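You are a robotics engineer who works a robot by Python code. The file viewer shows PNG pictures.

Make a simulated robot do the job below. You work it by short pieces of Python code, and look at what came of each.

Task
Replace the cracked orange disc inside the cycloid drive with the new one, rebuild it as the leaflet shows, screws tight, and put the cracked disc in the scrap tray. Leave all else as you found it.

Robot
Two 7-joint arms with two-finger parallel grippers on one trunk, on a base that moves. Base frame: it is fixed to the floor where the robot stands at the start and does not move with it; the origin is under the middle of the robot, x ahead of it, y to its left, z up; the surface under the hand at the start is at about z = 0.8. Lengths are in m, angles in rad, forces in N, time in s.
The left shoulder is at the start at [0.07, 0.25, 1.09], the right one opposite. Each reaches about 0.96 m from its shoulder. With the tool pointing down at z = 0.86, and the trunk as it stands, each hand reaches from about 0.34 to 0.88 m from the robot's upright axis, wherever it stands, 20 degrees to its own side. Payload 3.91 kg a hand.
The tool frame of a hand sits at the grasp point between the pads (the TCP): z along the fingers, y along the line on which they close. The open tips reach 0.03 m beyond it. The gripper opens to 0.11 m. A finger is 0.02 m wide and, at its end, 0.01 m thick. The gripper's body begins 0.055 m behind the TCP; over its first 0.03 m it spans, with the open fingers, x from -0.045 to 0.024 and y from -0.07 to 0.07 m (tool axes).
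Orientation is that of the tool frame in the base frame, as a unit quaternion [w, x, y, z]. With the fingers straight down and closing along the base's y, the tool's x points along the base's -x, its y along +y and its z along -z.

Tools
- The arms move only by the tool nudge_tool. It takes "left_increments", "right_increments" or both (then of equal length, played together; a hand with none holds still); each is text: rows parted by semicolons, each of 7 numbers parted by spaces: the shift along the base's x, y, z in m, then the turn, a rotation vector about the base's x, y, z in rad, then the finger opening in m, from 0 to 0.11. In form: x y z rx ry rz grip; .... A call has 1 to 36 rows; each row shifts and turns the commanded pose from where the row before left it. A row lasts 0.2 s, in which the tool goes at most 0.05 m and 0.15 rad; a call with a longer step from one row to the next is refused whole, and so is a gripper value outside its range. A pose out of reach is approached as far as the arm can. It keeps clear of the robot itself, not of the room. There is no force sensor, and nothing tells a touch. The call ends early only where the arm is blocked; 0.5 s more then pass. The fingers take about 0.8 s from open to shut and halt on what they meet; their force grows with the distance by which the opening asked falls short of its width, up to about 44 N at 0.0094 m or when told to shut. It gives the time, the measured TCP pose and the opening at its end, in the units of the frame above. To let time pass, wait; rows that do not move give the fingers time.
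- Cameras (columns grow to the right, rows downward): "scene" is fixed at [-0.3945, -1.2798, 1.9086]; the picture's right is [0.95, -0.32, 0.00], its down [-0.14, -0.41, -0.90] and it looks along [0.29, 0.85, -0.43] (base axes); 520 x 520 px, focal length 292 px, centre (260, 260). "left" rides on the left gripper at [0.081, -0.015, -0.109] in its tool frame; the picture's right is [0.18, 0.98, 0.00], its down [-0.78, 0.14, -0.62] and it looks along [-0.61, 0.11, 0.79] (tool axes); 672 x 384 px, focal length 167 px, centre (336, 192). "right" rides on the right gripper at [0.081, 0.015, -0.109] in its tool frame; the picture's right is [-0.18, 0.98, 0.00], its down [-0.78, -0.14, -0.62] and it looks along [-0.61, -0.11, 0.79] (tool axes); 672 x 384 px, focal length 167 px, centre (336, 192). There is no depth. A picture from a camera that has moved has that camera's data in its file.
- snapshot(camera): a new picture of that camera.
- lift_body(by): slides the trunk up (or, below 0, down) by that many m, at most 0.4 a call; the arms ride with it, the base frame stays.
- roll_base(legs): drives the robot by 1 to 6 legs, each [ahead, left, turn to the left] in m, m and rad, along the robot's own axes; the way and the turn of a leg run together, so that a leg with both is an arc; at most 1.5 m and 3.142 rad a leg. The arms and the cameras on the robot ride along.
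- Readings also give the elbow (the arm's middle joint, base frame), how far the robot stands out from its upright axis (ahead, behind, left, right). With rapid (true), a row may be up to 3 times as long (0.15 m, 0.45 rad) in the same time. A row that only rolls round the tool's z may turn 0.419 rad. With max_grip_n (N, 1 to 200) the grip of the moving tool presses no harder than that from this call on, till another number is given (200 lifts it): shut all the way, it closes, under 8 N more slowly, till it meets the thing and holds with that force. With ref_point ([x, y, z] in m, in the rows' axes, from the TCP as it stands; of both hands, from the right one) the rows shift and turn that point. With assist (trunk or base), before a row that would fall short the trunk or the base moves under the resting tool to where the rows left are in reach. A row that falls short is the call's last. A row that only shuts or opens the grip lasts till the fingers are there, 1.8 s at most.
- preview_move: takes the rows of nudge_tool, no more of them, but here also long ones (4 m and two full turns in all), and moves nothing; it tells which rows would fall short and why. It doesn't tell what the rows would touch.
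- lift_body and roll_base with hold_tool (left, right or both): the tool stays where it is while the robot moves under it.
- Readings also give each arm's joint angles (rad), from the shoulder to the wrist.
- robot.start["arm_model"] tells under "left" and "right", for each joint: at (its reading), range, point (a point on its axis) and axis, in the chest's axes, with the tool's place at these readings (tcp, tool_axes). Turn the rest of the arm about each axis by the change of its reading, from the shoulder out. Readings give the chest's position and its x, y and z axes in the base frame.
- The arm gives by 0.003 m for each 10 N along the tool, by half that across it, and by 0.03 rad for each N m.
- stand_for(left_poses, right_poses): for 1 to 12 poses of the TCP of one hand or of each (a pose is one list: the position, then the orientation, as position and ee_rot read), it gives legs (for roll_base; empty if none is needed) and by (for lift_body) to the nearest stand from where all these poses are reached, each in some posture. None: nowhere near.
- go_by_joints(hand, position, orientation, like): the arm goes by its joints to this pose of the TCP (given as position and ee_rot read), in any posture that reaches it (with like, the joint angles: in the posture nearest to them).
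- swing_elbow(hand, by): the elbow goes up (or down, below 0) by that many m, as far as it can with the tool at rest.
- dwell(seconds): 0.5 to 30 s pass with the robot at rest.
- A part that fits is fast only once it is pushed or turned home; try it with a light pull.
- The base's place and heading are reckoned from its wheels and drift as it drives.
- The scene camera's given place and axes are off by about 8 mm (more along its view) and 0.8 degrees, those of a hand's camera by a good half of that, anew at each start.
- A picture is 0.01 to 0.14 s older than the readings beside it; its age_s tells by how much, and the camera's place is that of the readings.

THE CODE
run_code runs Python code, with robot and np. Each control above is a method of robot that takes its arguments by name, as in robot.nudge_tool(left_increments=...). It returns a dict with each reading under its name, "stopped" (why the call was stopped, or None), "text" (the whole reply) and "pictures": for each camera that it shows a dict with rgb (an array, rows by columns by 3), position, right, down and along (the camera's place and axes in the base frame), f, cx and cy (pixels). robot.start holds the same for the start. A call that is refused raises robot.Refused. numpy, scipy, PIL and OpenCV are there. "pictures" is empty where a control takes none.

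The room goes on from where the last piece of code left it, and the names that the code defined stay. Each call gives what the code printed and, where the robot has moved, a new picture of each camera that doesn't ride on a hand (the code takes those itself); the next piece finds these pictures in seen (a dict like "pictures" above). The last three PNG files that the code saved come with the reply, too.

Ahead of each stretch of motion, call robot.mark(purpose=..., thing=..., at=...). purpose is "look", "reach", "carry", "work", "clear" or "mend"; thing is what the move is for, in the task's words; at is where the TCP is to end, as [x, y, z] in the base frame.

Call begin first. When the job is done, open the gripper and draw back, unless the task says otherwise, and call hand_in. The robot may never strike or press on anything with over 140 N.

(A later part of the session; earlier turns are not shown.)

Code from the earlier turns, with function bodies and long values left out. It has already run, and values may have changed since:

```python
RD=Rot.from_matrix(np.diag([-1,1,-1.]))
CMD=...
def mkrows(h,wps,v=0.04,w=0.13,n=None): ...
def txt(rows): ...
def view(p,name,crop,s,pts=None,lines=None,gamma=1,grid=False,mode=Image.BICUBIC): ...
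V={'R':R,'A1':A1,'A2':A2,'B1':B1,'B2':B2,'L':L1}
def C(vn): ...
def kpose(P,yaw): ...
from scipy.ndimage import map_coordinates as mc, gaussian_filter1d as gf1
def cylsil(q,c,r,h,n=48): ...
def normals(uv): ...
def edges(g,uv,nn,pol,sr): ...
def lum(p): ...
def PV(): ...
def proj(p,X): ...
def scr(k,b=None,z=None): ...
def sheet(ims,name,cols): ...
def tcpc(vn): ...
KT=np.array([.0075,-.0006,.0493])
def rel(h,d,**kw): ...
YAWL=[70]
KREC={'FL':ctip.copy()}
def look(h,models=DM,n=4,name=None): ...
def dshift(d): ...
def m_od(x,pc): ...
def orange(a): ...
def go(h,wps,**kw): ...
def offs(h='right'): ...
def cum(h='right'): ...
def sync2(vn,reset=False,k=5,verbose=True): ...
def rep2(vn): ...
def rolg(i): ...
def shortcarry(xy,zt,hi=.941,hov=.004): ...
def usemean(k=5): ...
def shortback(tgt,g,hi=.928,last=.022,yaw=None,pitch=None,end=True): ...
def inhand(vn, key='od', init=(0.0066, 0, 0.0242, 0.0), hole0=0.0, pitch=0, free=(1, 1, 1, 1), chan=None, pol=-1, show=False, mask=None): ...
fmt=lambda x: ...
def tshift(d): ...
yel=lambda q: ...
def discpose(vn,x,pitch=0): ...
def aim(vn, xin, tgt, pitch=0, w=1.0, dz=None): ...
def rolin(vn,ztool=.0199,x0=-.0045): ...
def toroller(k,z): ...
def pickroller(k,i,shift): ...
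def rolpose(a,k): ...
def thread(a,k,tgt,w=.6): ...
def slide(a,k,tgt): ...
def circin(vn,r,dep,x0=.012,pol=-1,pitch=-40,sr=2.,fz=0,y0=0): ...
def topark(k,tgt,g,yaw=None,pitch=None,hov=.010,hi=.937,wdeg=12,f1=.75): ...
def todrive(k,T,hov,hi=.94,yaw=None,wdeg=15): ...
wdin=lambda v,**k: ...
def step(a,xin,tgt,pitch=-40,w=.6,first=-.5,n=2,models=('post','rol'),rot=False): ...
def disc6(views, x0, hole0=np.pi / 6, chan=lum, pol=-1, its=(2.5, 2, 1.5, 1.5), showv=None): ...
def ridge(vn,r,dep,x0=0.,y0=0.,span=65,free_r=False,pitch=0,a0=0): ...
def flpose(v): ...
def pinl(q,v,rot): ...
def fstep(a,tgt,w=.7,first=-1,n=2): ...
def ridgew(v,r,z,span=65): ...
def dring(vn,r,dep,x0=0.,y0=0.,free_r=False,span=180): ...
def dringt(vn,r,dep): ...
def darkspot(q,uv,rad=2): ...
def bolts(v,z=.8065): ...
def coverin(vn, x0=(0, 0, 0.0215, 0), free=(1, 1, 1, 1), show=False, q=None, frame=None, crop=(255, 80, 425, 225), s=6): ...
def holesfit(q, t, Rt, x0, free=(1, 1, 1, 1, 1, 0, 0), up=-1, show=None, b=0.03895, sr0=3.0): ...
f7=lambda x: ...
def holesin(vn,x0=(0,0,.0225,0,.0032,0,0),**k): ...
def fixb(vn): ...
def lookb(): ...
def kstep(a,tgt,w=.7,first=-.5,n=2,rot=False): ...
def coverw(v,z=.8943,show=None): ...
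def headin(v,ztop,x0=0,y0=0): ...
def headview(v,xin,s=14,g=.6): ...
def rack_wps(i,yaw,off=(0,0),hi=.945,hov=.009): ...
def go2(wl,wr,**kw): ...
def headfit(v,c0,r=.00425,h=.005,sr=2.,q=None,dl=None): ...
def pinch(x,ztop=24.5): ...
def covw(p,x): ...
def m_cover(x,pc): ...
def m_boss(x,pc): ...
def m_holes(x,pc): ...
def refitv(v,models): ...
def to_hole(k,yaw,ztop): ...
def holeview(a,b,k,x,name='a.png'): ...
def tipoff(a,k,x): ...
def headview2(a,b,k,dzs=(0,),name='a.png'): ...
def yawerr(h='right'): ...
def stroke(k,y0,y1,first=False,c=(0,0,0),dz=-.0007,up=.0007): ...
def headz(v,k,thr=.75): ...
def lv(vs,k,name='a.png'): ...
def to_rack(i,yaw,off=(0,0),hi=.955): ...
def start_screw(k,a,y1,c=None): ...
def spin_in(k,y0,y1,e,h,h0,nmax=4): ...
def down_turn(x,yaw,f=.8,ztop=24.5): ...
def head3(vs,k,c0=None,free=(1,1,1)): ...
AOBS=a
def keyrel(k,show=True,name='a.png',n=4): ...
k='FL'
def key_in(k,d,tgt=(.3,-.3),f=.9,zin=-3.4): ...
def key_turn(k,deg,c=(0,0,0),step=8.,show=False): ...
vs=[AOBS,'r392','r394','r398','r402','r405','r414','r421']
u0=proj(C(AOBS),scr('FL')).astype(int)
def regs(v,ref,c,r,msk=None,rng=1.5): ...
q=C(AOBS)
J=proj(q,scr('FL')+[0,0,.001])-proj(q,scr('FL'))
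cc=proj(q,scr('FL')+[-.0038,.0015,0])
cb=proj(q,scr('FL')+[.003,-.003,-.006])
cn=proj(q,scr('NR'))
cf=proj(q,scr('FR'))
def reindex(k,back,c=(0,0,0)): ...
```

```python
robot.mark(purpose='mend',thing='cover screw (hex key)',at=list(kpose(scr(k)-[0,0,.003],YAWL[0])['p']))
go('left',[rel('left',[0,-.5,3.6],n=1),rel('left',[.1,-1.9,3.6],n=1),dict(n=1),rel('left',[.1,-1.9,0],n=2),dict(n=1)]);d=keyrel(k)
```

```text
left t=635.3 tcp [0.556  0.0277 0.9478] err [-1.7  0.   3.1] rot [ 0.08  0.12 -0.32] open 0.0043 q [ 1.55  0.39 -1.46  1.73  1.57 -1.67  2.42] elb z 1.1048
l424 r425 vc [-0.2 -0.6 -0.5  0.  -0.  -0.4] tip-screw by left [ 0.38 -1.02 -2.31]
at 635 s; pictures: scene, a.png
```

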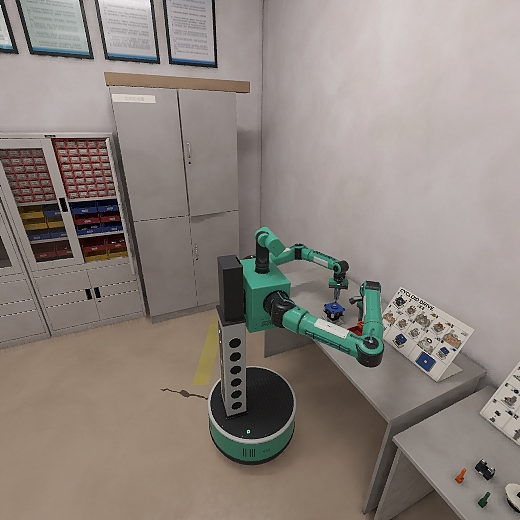

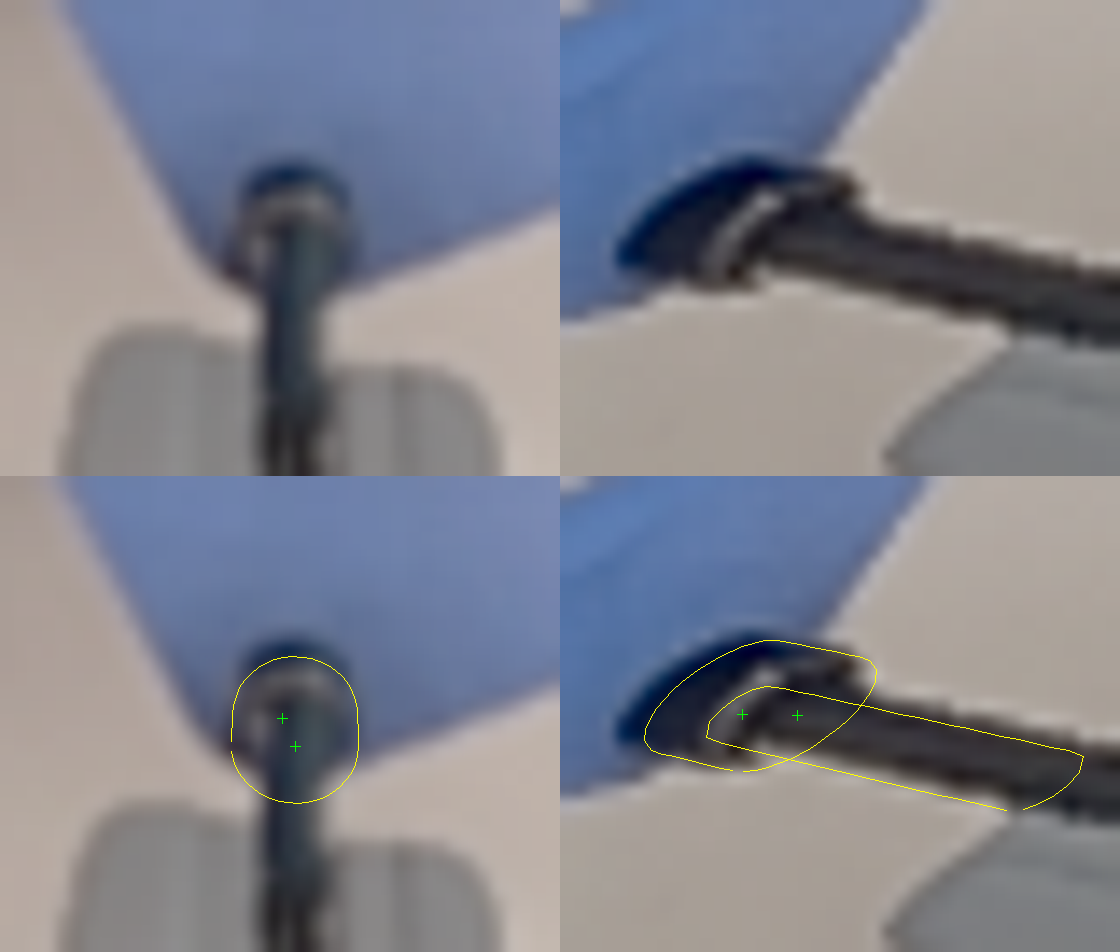

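```python
robot.mark(purpose='work',thing='cover screw (tighten with hex key)',at=list(kpose(scr(k)-[0,0,.003],0)['p']))
def hgt(k,ref):
    v=look('right',(),n=4);q=C(ref);J=proj(q,scr(k)+[0,0,.001])-proj(q,scr(k));un=J/np.linalg.norm(J)
    cb=proj(q,scr(k)+[0,-.003,-.004]);d=regs(v,ref,cb,5.5,lambda x,y:(x*un[0]+y*un[1])<1.5)[0];o='FR' if k!='FR' else 'NR';d0=regs(v,ref,proj(q,scr(o)),8)[0]
    return round(float((d-d0)@J/(J@J)),2)
print(hgt(k,'r392'))
for i in range(6):
    d,lag,o,a=key_turn(k,-20,(0,0,-.05));print('    head',hgt(k,'r392'))
    if d[2]>-.0012 or lag>.45 or o>.0045: break
keyrel(k);
```

```text
-0.29
l427 t 636.2 yaw 42 tip [ 0.4 -1.3 -2.2] zerr 3.6 lag [-0.21 -0.08  0.2 ] [-0.2   0.03  0.22] open 0.0043 q7 2.073
    head -0.35
l429 t 637.2 yaw 22 tip [ 0.4 -1.4 -2.3] zerr 2.1 lag [0.29 0.29 0.15] [0.29 0.27 0.22] open 0.0043 q7 1.721
    head -0.48
l431 t 638.2 yaw 2 tip [ 0.4 -1.7 -2.3] zerr 2.4 lag [ 0.12 -0.11  0.29] [ 0.23 -0.07  0.24] open 0.0043 q7 1.379
    head -0.35
l433 t 639.3 yaw -18 tip [ 0.2 -1.8 -2.6] zerr 3.7 lag [0.3  0.42 0.17] [0.27 0.41 0.24] open 0.0043 q7 1.026
    head -0.12
l435 t 640.2 yaw -38 tip [ 0.1 -1.1 -1.9] zerr 3.1 lag [0.04 0.11 0.55] [ 0.03 -0.01  0.63] open 0.0043 q7 0.691
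    head -0.45
l437 r438 vc [ 0.5 -0.1 -0.1  0.1 -0.1 -0.4] tip-screw by left [ 0.06 -1.13 -1.88]
at 640 s; pictures: scene, a.png
```

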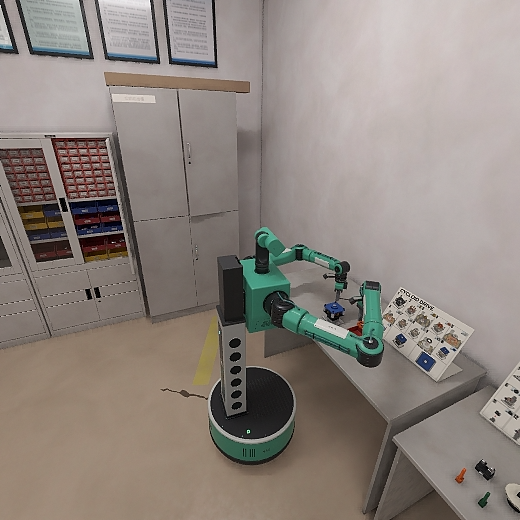

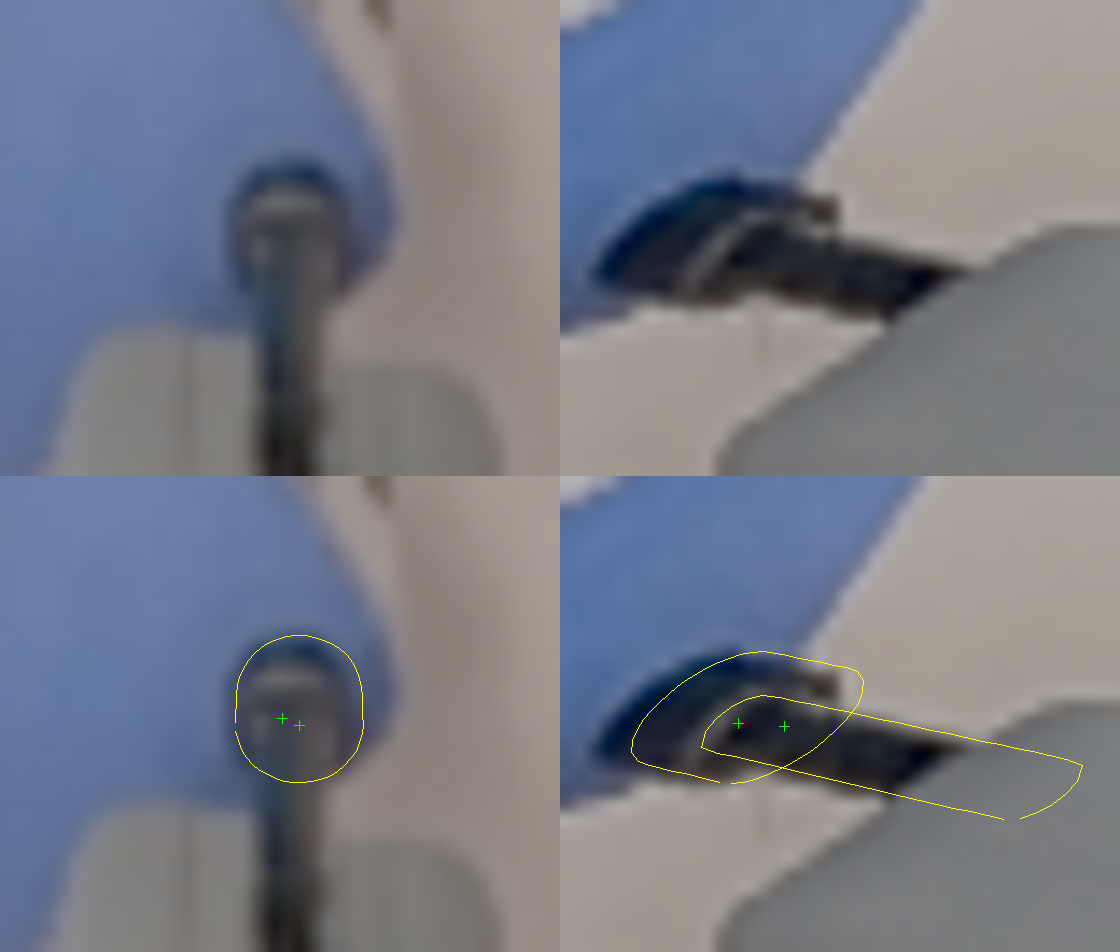

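```python
for i in range(3):
    d,lag,o,a=key_turn(k,-7,(0,0,-.2))
    if d[2]>-.001 or lag>.95 or o>.0047: break
print('    head',hgt(k,'r392'));keyrel(k);
```

```text
l439 t 640.7 yaw -45 tip [ 0.1 -1.1 -2. ] zerr 2.3 lag [-0.02  0.26  0.44] [-0.04  0.21  0.46] open 0.0044 q7 0.567
l440 t 641.2 yaw -52 tip [-0.  -1.3 -2.7] zerr 3.2 lag [-0.06  0.41  0.46] [-0.02  0.33  0.4 ] open 0.0044 q7 0.445
l441 t 641.7 yaw -59 tip [-0.3 -1.6 -3.7] zerr 3.7 lag [-0.2   0.11  0.59] [-0.27 -0.04  0.48] open 0.0044 q7 0.33
    head -0.44
l443 r444 vc [ 0.7  0.9 -0.4  0.4 -0.1 -0.1] tip-screw by left [-0.27 -1.57 -3.73]
at 642 s; pictures: scene, a.png
```

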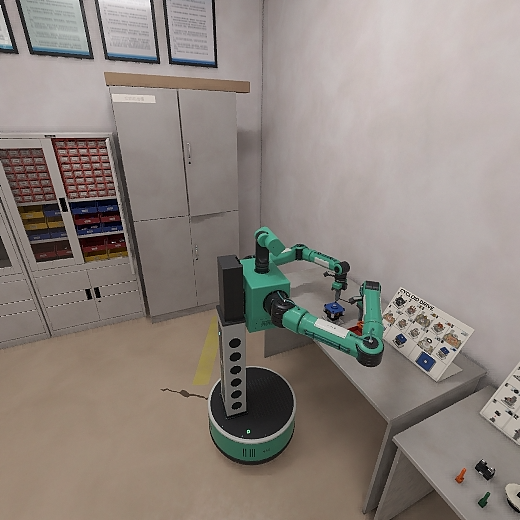

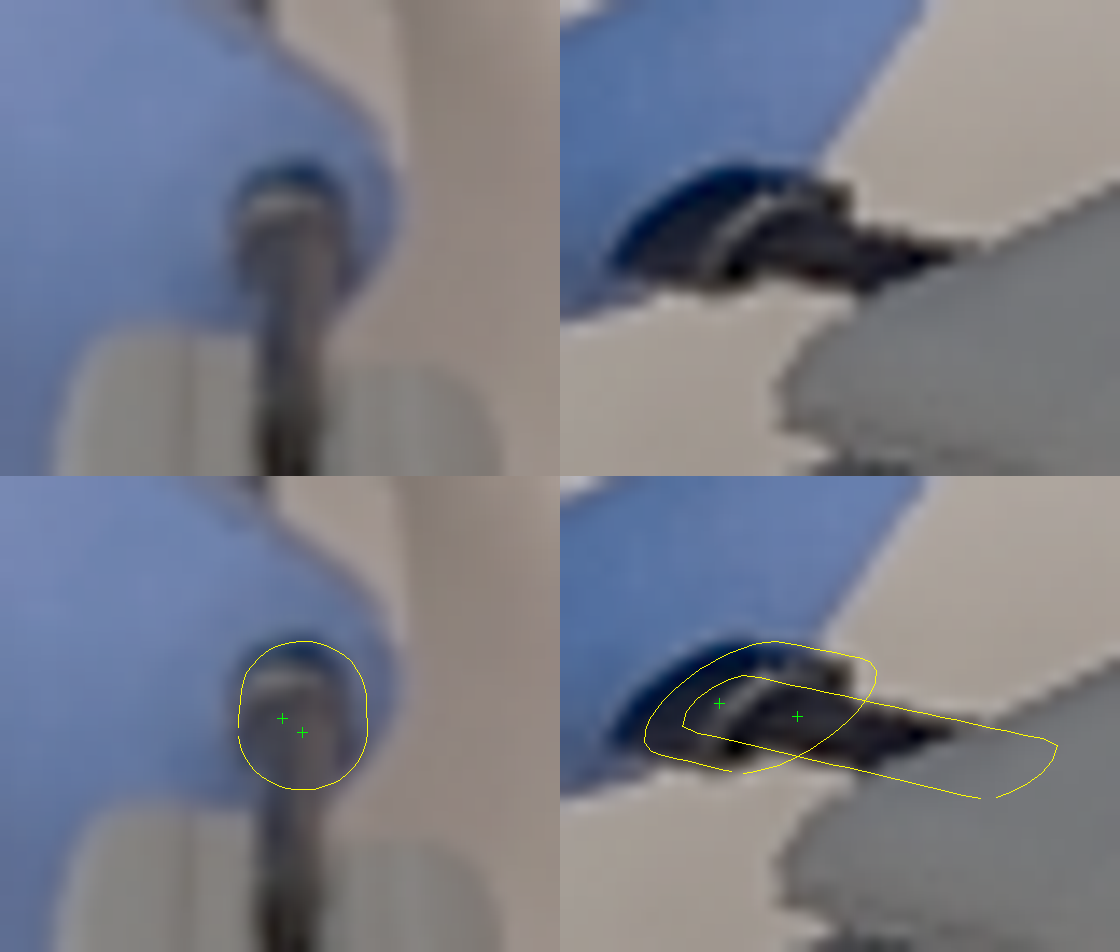

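```python
for i in range(4):
    d,lag,o,a=key_turn(k,-10,(0,0,0),step=5.1)
    if d[2]>-.001 or lag>.9 or o>.0047: break
print('    head',hgt(k,'r392'));keyrel(k);
```

```text
l445 t 642.4 yaw -69 tip [-0.3 -1.3 -3.6] zerr 3.7 lag [-0.09  0.06  0.92] [-0.02  0.1   0.77] open 0.0044 q7 0.162
l446 t 643.2 yaw -79 tip [-0.2 -1.3 -3.1] zerr 4.3 lag [-0.1   0.23  0.77] [-0.03  0.23  0.79] open 0.0043 q7 -0.01
l447 t 644.2 yaw -89 tip [-0.2 -0.8 -2.6] zerr 3.8 lag [-0.08  0.24  0.78] [-0.03  0.41  0.75] open 0.0043 q7 -0.183
l448 t 644.9 yaw -99 tip [-0.2 -1.8 -3.5] zerr 4.4 lag [ 0.07 -0.09  0.97] [ 0.14 -0.02  0.94] open 0.0044 q7 -0.346
    head -0.68
l450 r451 vc [ 1.  -0.3 -0.1  0.  -0.2  0.2] tip-screw by left [-0.08 -1.66 -3.3 ]
at 645 s; pictures: scene, a.png
```

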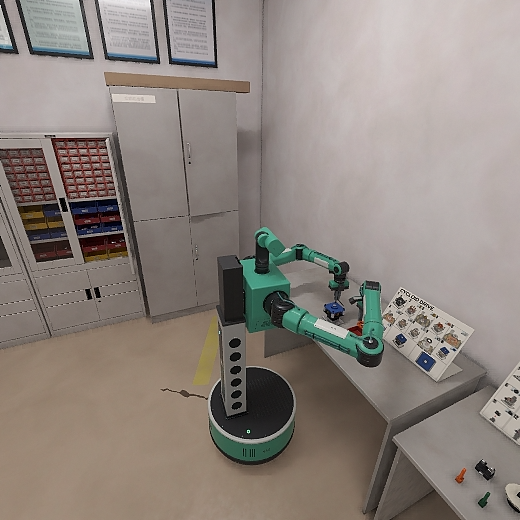

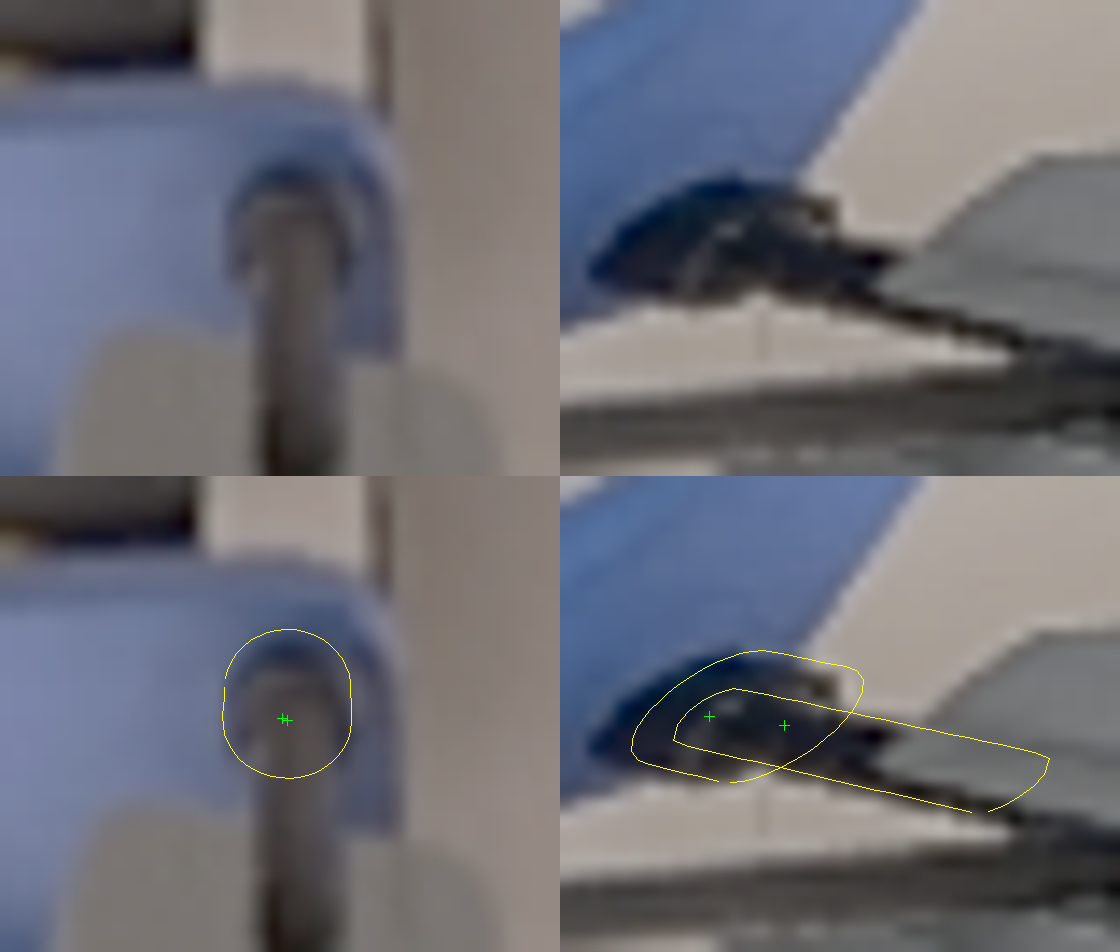

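```python
def keyhead(v,k):
    q=C(v);g=lum(q);t,Rt=tcpc(v);tip=t+Rt.apply(KT);c=scr(k)+[0,0,-.0006]
    for s_ in(3,2,1.3,1.3):
        uv=cylsil(q,c,.00425,.005);nn=normals(uv);d,w=edges(g,uv,nn,1,s_);up=proj(q,c+[0,0,.001])-proj(q,c);up/=np.linalg.norm(up)
        m=nn@up<.45;w=np.maximum(np.minimum(w,np.percentile(w[m],60)),0)*m;w/=w.max()
        J=np.stack([proj(q,c+e*1e-3)-proj(q,c) for e in np.eye(3)[:2]],1);A=np.c_[nn@J,np.ones(len(nn))];ww=w
        for i in range(6):
            dx=np.linalg.solve(A.T@(A*ww[:,None])+np.diag([1e-3,1e-3,30.]),A.T@(ww*(d-.2)));ww=w/(1+((d-.2-A@dx)/.4)**2)
        c[:2]+=dx[:2]*1e-3
    return Rt.inv().apply(np.r_[(tip-c)[:2],0])[:2]*1e3,(tip-scr(k))*1e3,(Rt*RD.inv()).as_rotvec(degrees=True)[2]
for v,k_ in[('l391','FL'),('l422','FL'),('l393','FL'),('l397','FL'),('l401','FL'),('l404','FL'),('l413','FL'),('l420','FL'),('l424','FL'),('l437','FL'),('l443','FL'),('l450','FL'),('l9','FL'),('l13','NL'),('l15','NL'),('l19','NR'),('l21','NR'),('l27','FR'),('l29','FR'),('l1','FL'),('l11','NL'),('l17','NR'),('l23','FR')]:
    x_,d_,y_=keyhead(v,k_);print(v,k_,x_.round(2),d_.round(1),round(y_))
```

```text
l391 FL [-2.74  0.44] [0.5 1.5 2. ] 60
l422 FL [-2.75  0.61] [0.2 1.3 0.4] 62
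l393 FL [-0.13 -0.44] [ 0.3 -1.1  0.2] 60
l397 FL [-0.31 -0.11] [ 0.2 -1.2  0.1] 18
l401 FL [-0.15 -0.03] [ 0.  -0.9  0.2] -26
l404 FL [-0.31  0.15] [-0.  -0.5 -2.6] -51
l413 FL [-3.39  0.37] [-1.9 -0.8 -3. ] -156
l420 FL [-0.22 -0.73] [ 0.5 -0.6 -2.5] 119
l424 FL [-0.59 -0.64] [ 0.4 -1.  -2.3] 62
l437 FL [-0.4  -0.14] [ 0.1 -1.1 -1.9] -37
l443 FL [-1.24 -0.09] [-0.3 -1.6 -3.7] -59
l450 FL [-0.73  0.03] [-0.1 -1.7 -3.3] -98
l9 FL [-0.3  -0.44] [ 0.2 -0.2 -2.6] 70
l13 NL [-0.57 -0.14] [ 0.3 -0.6 -3.8] -112
l15 NL [-0.1  -0.06] [ 0.  -0.8 -2.1] 8
l19 NR [-0.32 -0.1 ] [ 0.3 -1.1 -2.4] -112
l21 NR [-0.42 -0.02] [ 0.9 -0.4 -2.9] 8
l27 FR [-0.76  0.09] [ 0.7 -1.1 -3.5] -56
l29 FR [-0.11 -0.36] [ 0.7 -0.8 -1.8] 32
l1 FL [-3.22  1.67] [-0.2 -1.2  2.1] -170
l11 NL [0.15 1.56] [ 2.1 -0.1  1.9] -112
l17 NR [ 0.61 -0.21] [ 0.6 -0.   2.1] -112
l23 FR [ 0.96 -0.13] [0.5 0.8 2.6] -112
at 645 s; pictures: none, as the robot has not moved
```

```python
P=CMD['left']['p']+CMD['left']['R'].apply(KT);print('cmd-screw',(P-scr('FL'))*1e3,{k_:np.round((KREC[k_]-scr(k_))*1e3,1) for k_ in KREC})
def key_next(k,yaw,off,lift=.019,unwind=4):
    P=CMD['left']['p']+CMD['left']['R'].apply(KT);y0=YAWL[0]+unwind;P1=scr(k)+np.array(off)*1e-3
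    robot.mark(purpose='reach',thing='cover screw (hex key)',at=list(kpose(scr(k),yaw)['p']))
    up=P+[0,0,.011];m=int(max(np.ceil(abs(yaw-y0)/22),4));top=P1+[0,0,.008]
    wp=[dict(**kpose(P+[0,0,.001],y0),n=1),dict(**kpose(up,y0),n=2)]
    for j in range(1,m+1):
        f=j/m;s=f*f*(3-2*f);c=up+(top-up)*s;c[2]+=(lift-.007)*np.sin(np.pi*f)**.7 if j<m else 0;wp.append(dict(**kpose(c,y0+(yaw-y0)*f),n=1))
    wp+=[dict(**kpose(P1+[0,0,.003],yaw),n=2),dict(n=1)]
    rows,_=mkrows('left',wp);t_=robot.preview_move(left_increments=txt(rows))['text'];assert t_.startswith('every'),t_
    go('left',wp,rapid=True);YAWL[0]=yaw;d=keyrel(k);v=[v for v in V if v[0]=='l'][-1];x_=keyhead(v,k)[0];print('key-head (tool)',x_.round(2));return d,x_
FLDONE=(P.copy(),YAWL[0])
k='NR';d,x_=key_next(k,74,(2.2,.6,-2.3))
```

```text
cmd-screw [ 2.3952 -0.5153 -5.831 ] {'FL': array([ 3. ,  1.5, -5.6]), 'NL': array([ 2.1,  1.8, -5.7]), 'NR': array([ 2.1,  1.9, -5.6]), 'FR': array([ 2.9,  0.6, -5.4])}
left t=647.8 tcp [ 0.484  -0.0573  0.9526] err [-2.4 -1.2  2.3] rot [ 0.18  0.06 -0.12] open 0.0044 q [ 1.52  0.2  -1.46  1.79  1.55 -1.69  2.88] elb z 1.1007
l452 r453 vc [ 0.9  1.   0.5  0.2 -0.2 -0.1] tip-screw by left [0.76 0.55 3.55]
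key-head (tool) [-2.72  0.23]
at 648 s; pictures: scene, a.png
```

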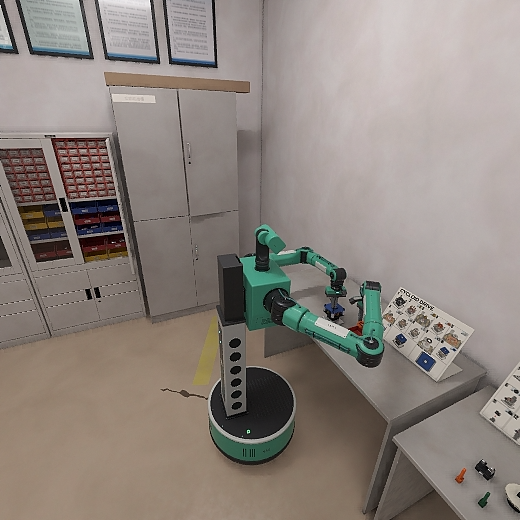

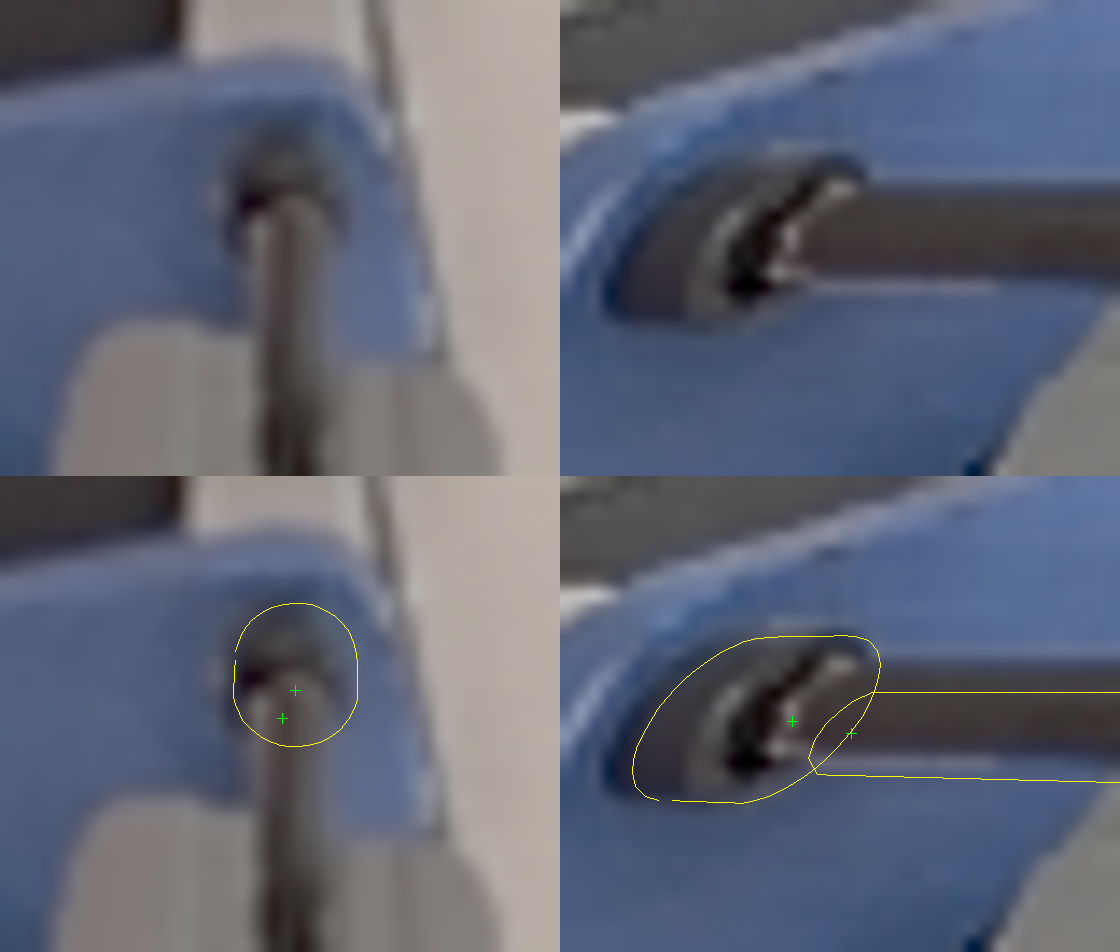

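```python
go('left',[rel('left',[.2,-1.4,-2.4],n=2),dict(n=1)]);d=keyrel(k,n=8);v=[v for v in V if v[0]=='l'][-1];print(keyhead(v,k))
```

```text
left t=648.7 tcp [ 0.484  -0.0594  0.9515] err [-2.5 -1.9  3.6] rot [ 0.06  0.16 -0.24] open 0.0044 q [ 1.52  0.2  -1.46  1.79  1.54 -1.68  2.88] elb z 1.1021
l454 r455 vc [ 0.6  1.7  0.6  0.3 -0.2  0. ] tip-screw by left [ 0.35 -0.95  2.48]
(array([ 1.229 , -0.4694]), array([ 0.3495, -0.9457,  2.4795]), np.float64(73.76159152571208))
at 649 s; pictures: scene, a.png
```

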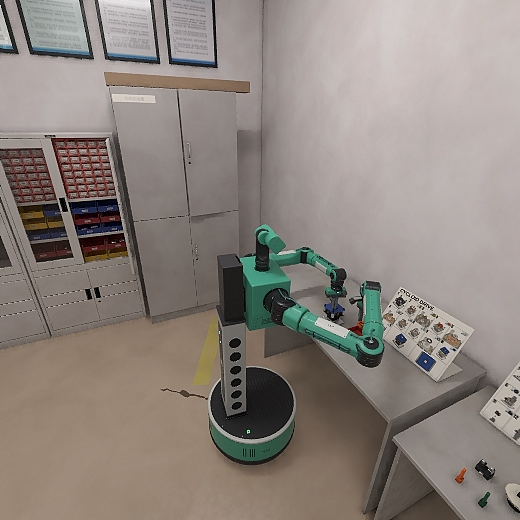

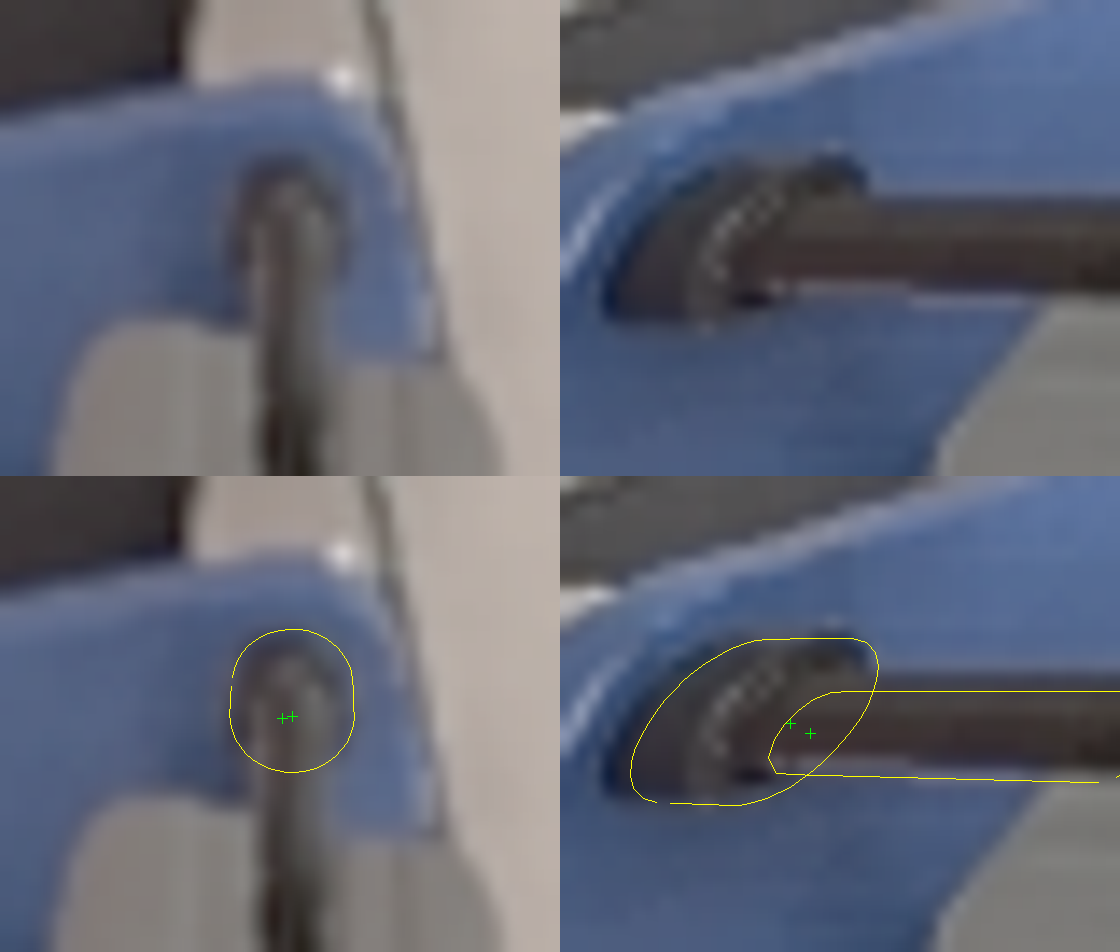

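```python
go('left',[rel('left',[.1,.5,-1.5],n=1),rel('left',[.1,.5,-5.2],n=2),dict(n=1)]);d=keyrel(k);v=[v for v in V if v[0]=='l'][-1];print(keyhead(v,k));RREF=[v for v in V if v[0]=='r'][-1]
```

```text
left t=649.6 tcp [ 0.4844 -0.0576  0.949 ] err [-2.2 -0.6  6.3] rot [ 0.11 -0.07 -0.19] open 0.0044 q [ 1.52  0.2  -1.46  1.79  1.54 -1.68  2.87] elb z 1.1007
l456 r457 vc [ 1.2  1.2  0.6  0.3 -0.2 -0.1] tip-screw by left [ 1.57  0.4  -0.06]
(array([-0.1108, -0.2065]), array([ 1.5685,  0.4044, -0.0577]), np.float64(73.79799078577527))
at 650 s; pictures: scene, a.png
```

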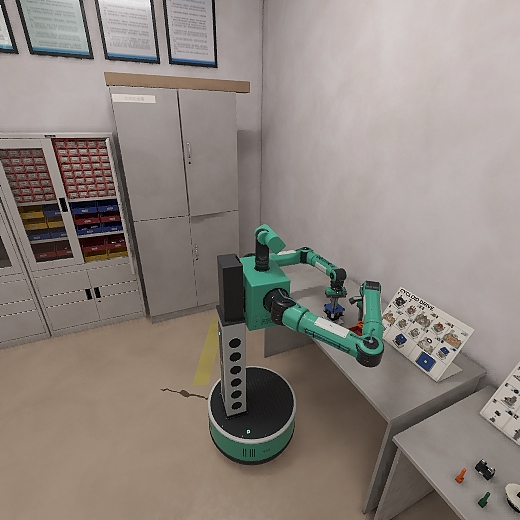

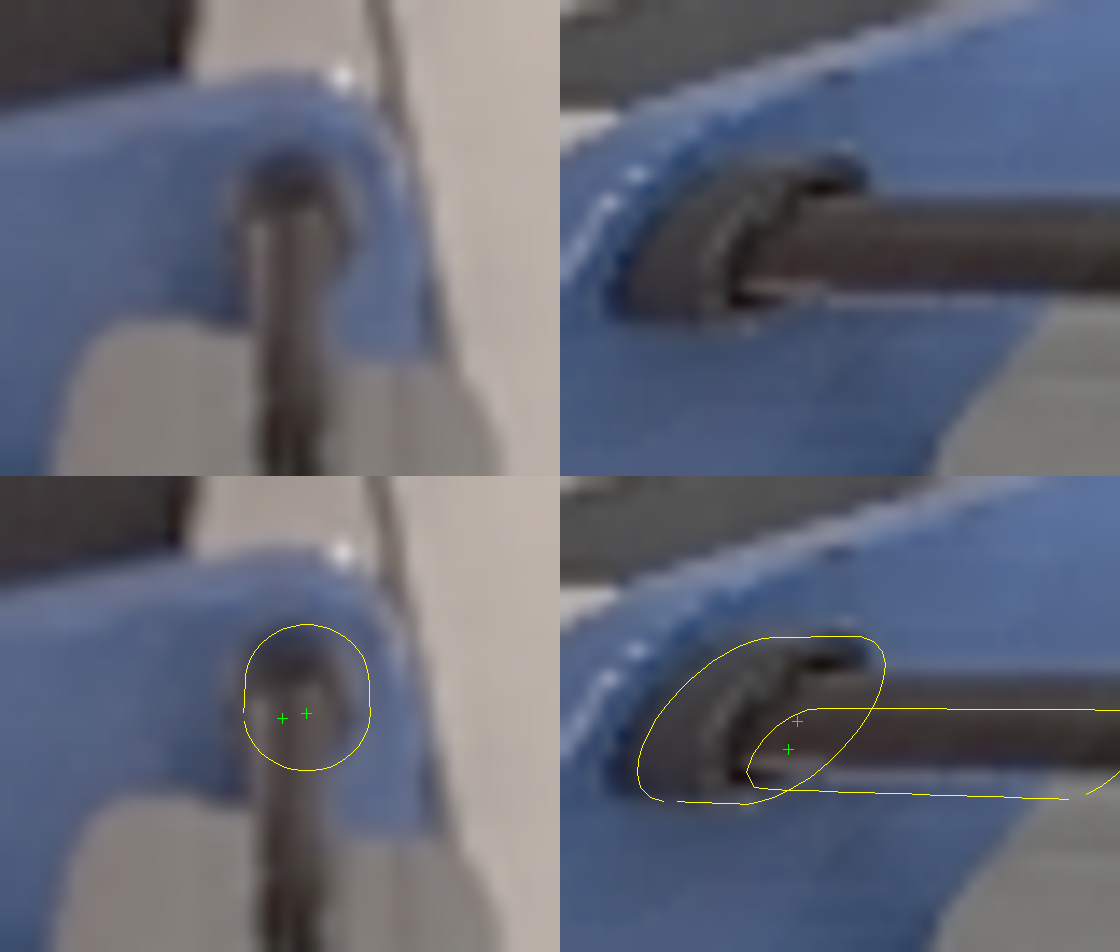

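```python
robot.mark(purpose='work',thing='cover screw (tighten with hex key)',at=list(kpose(scr(k)-[0,0,.003],-100)['p']))
d,lag,o,a=key_turn(k,-110,(0,0,.6),step=11);print(keyhead(a,k)[0],'head',hgt(k,RREF));keyrel(k);
```

```text
l458 t 652.0 yaw -36 tip [ 0.3 -2.1  0.8] zerr 6.4 lag [ 0.36  0.37 -0.11] [ 0.22  0.31 -0.04] open 0.0044 q7 0.944
[-0.1789 -0.4249] head -0.13
l460 r461 vc [ 0.9 -1.3  0.7 -0.1 -0.2 -0.3] tip-screw by left [ 0.41 -2.09  0.68]
at 652 s; pictures: scene, a.png
```

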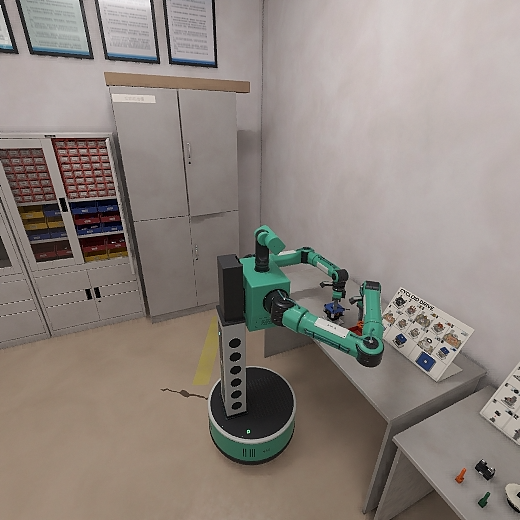

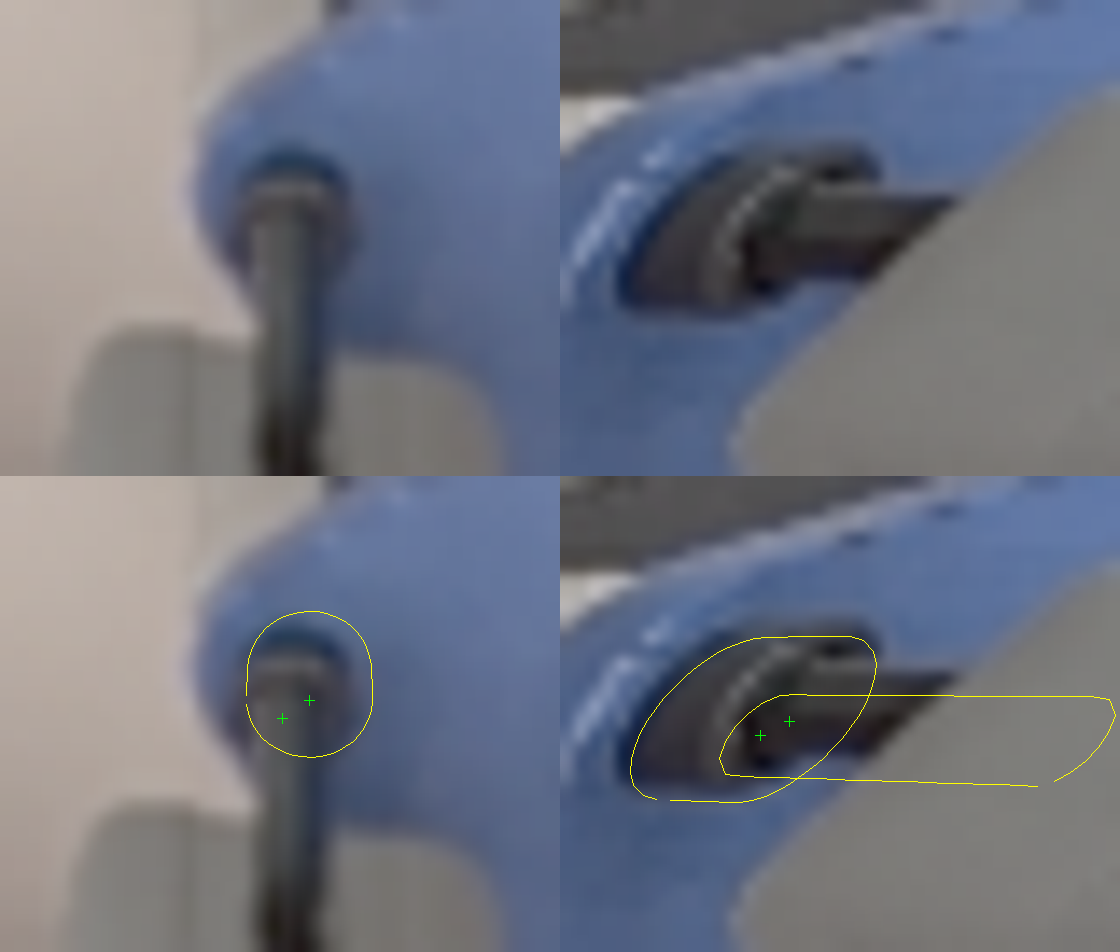

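```python
d,lag,o,a=key_turn(k,-90,(0,0,0),step=10);print(keyhead(a,k)[0],'head',hgt(k,RREF));keyrel(k);
```

```text
l462 t 654.2 yaw -126 tip [ 0.4 -1.7 -2.8] zerr 4.7 lag [0.25 0.26 0.16] [0.25 0.16 0.2 ] open 0.0044 q7 -0.592
[-0.504  -0.1238] head -0.66
l464 r465 vc [ 0.2 -1.9  1.4 -0.4 -0.  -0.5] tip-screw by left [ 0.4  -1.73 -2.8 ]
at 654 s; pictures: scene, a.png
```

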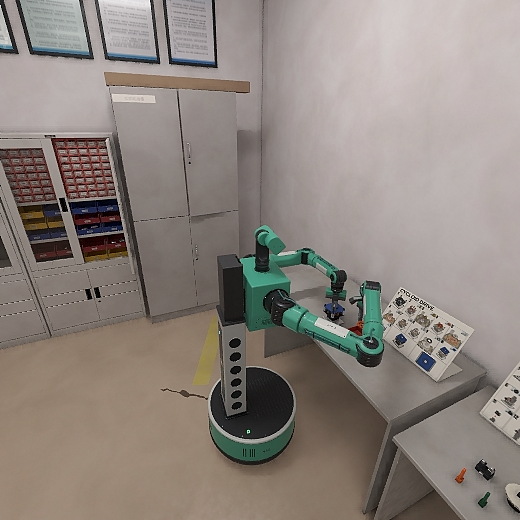

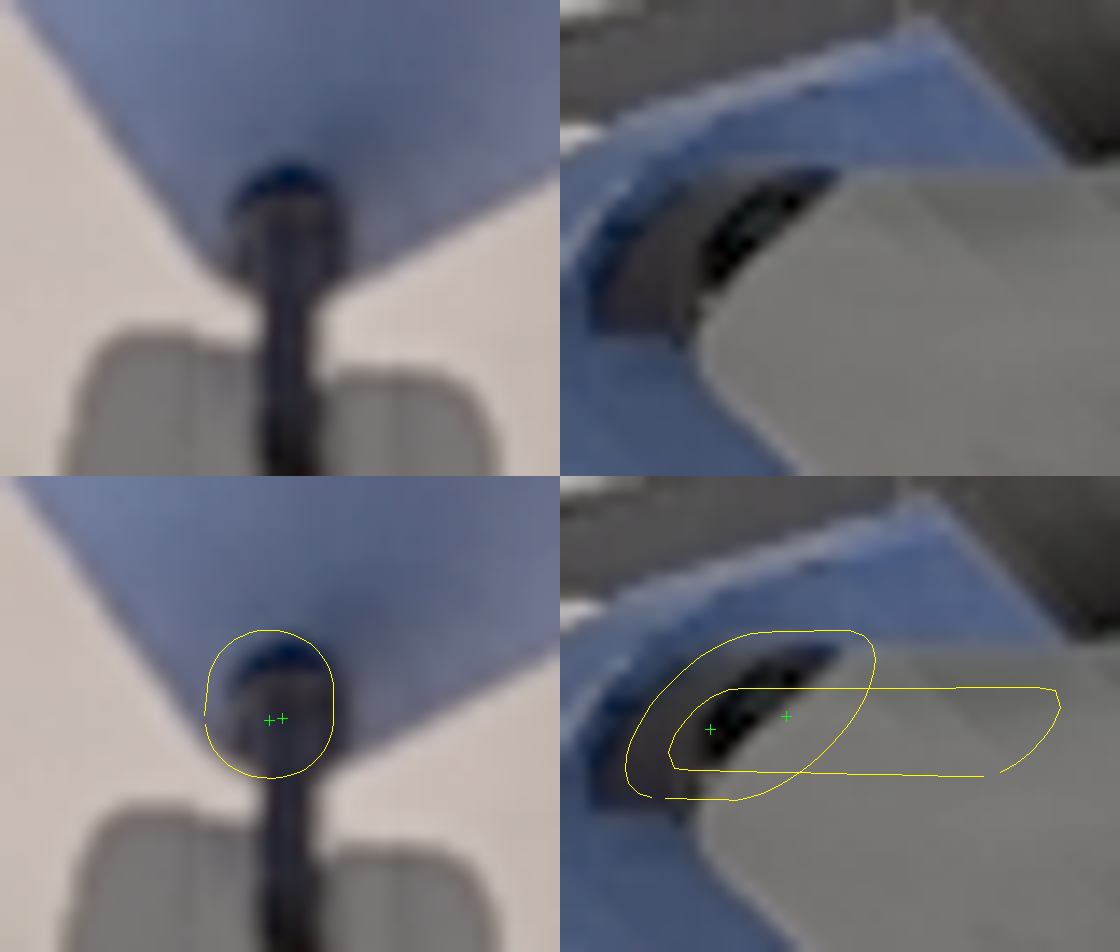

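```python
def tighten(k,lag,ymin,goal=.92,nmax=6):
    for i in range(nmax):
        deg=np.clip((goal-lag)/.0095*.8,8,50);deg=min(deg,YAWL[0]-ymin)
        if deg<4: return lag,False
        d,lg,o,a=key_turn(k,-round(deg),(0,0,0),step=8.4);lag=.5*(lg+yawerr('left')[2])
        if d[2]>-.0008 or o>.0048: print('check!');return lag,False
        if lag>goal-.1: return lag,True
    return lag,False
lag,ok=tighten(k,.18,-256);print(lag,ok,'head',hgt(k,RREF));keyrel(k);
```

```text
l466 t 655.8 yaw -176 tip [ 0.1 -0.5 -4.1] zerr 4.6 lag [ 0.12 -0.11  0.24] [ 0.11 -0.01  0.02] open 0.0044 q7 -1.459
l467 t 657.4 yaw -226 tip [ 0.6 -1.1 -2.6] zerr 2.8 lag [0.3  0.12 0.57] [0.28 0.22 0.54] open 0.0044 q7 -2.332
l468 t 658.5 yaw -256 tip [ 0.8 -0.8 -3. ] zerr 2.3 lag [0.3  0.2  0.29] [0.37 0.2  0.18] open 0.0044 q7 -2.869
0.23485766072473652 False head -0.34
l470 r471 vc [ 1.6 -0.7  0.  -0.1 -0.3 -0.4] tip-screw by left [ 0.76 -0.81 -3.02]
at 658 s; pictures: scene, a.png
```

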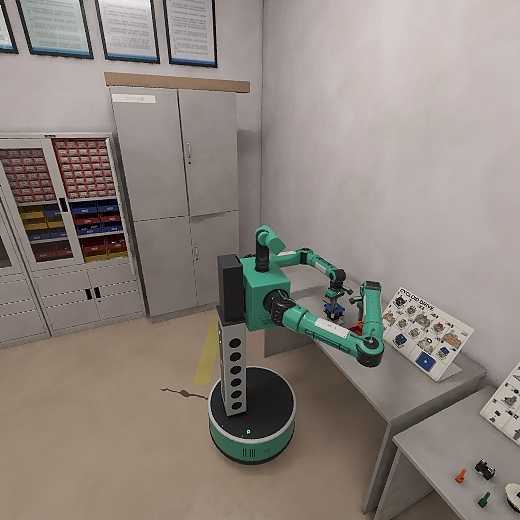

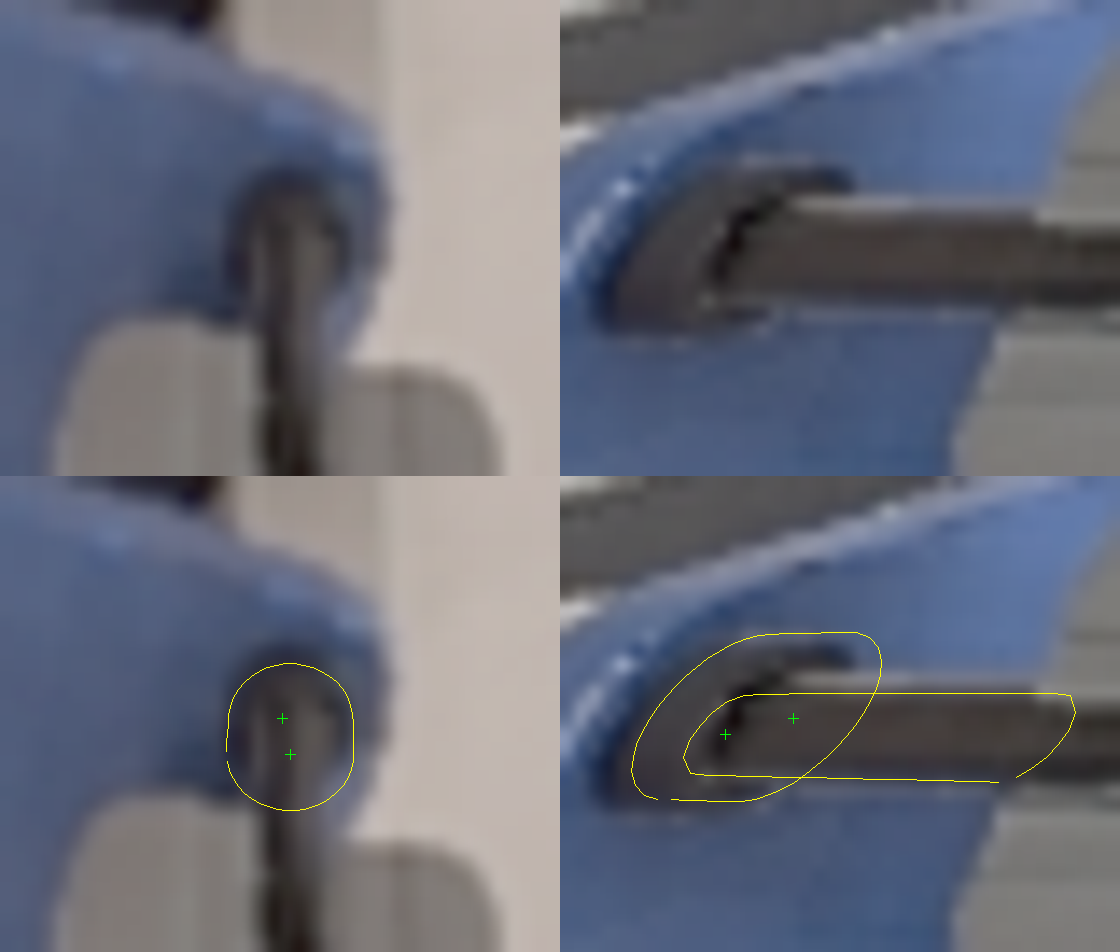

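```python
def reindex(k,back,c=(0,0,0),hov=.0062):
    P=CMD['left']['p']+CMD['left']['R'].apply(KT);y0=YAWL[0];m=int(np.ceil((back-3)/23.5));up=P+[0,0,.0085];P1=P+np.array(c)*1e-3
    wp=[dict(**kpose(P+[0,0,.002],y0+3),n=1),dict(**kpose(up,y0+3),n=1)]+[dict(**kpose(up+[0,0,.001],y0+3+(back-3)*j/m),n=1) for j in range(1,m+1)]+[dict(**kpose(P1+[0,0,hov],y0+back),n=2)]
    go('left',wp,rapid=True);YAWL[0]=y0+back;d=keyrel(k,n=6);v=[v for v in V if v[0]=='l'][-1];x_=keyhead(v,k)[0];print('key-head (tool)',x_.round(2));return d,x_
d,x_=reindex(k,243,(0,-.5,0))
```

```text
left t=661.7 tcp [ 0.49   -0.0658  0.9517] err [-2.6  0.2  2.2] rot [ 0.07 -0.26 -0.14] open 0.0044 q [ 1.42  0.16 -1.33  1.76  1.45 -1.81  1.34] elb z 1.0595
l472 r473 vc [ 1.3 -1.3  0.3 -0.1 -0.3 -0.2] tip-screw by left [ 1.49 -1.82  2.4 ]
key-head (tool) [-1.03 -0.13]
at 662 s; pictures: scene, a.png
```

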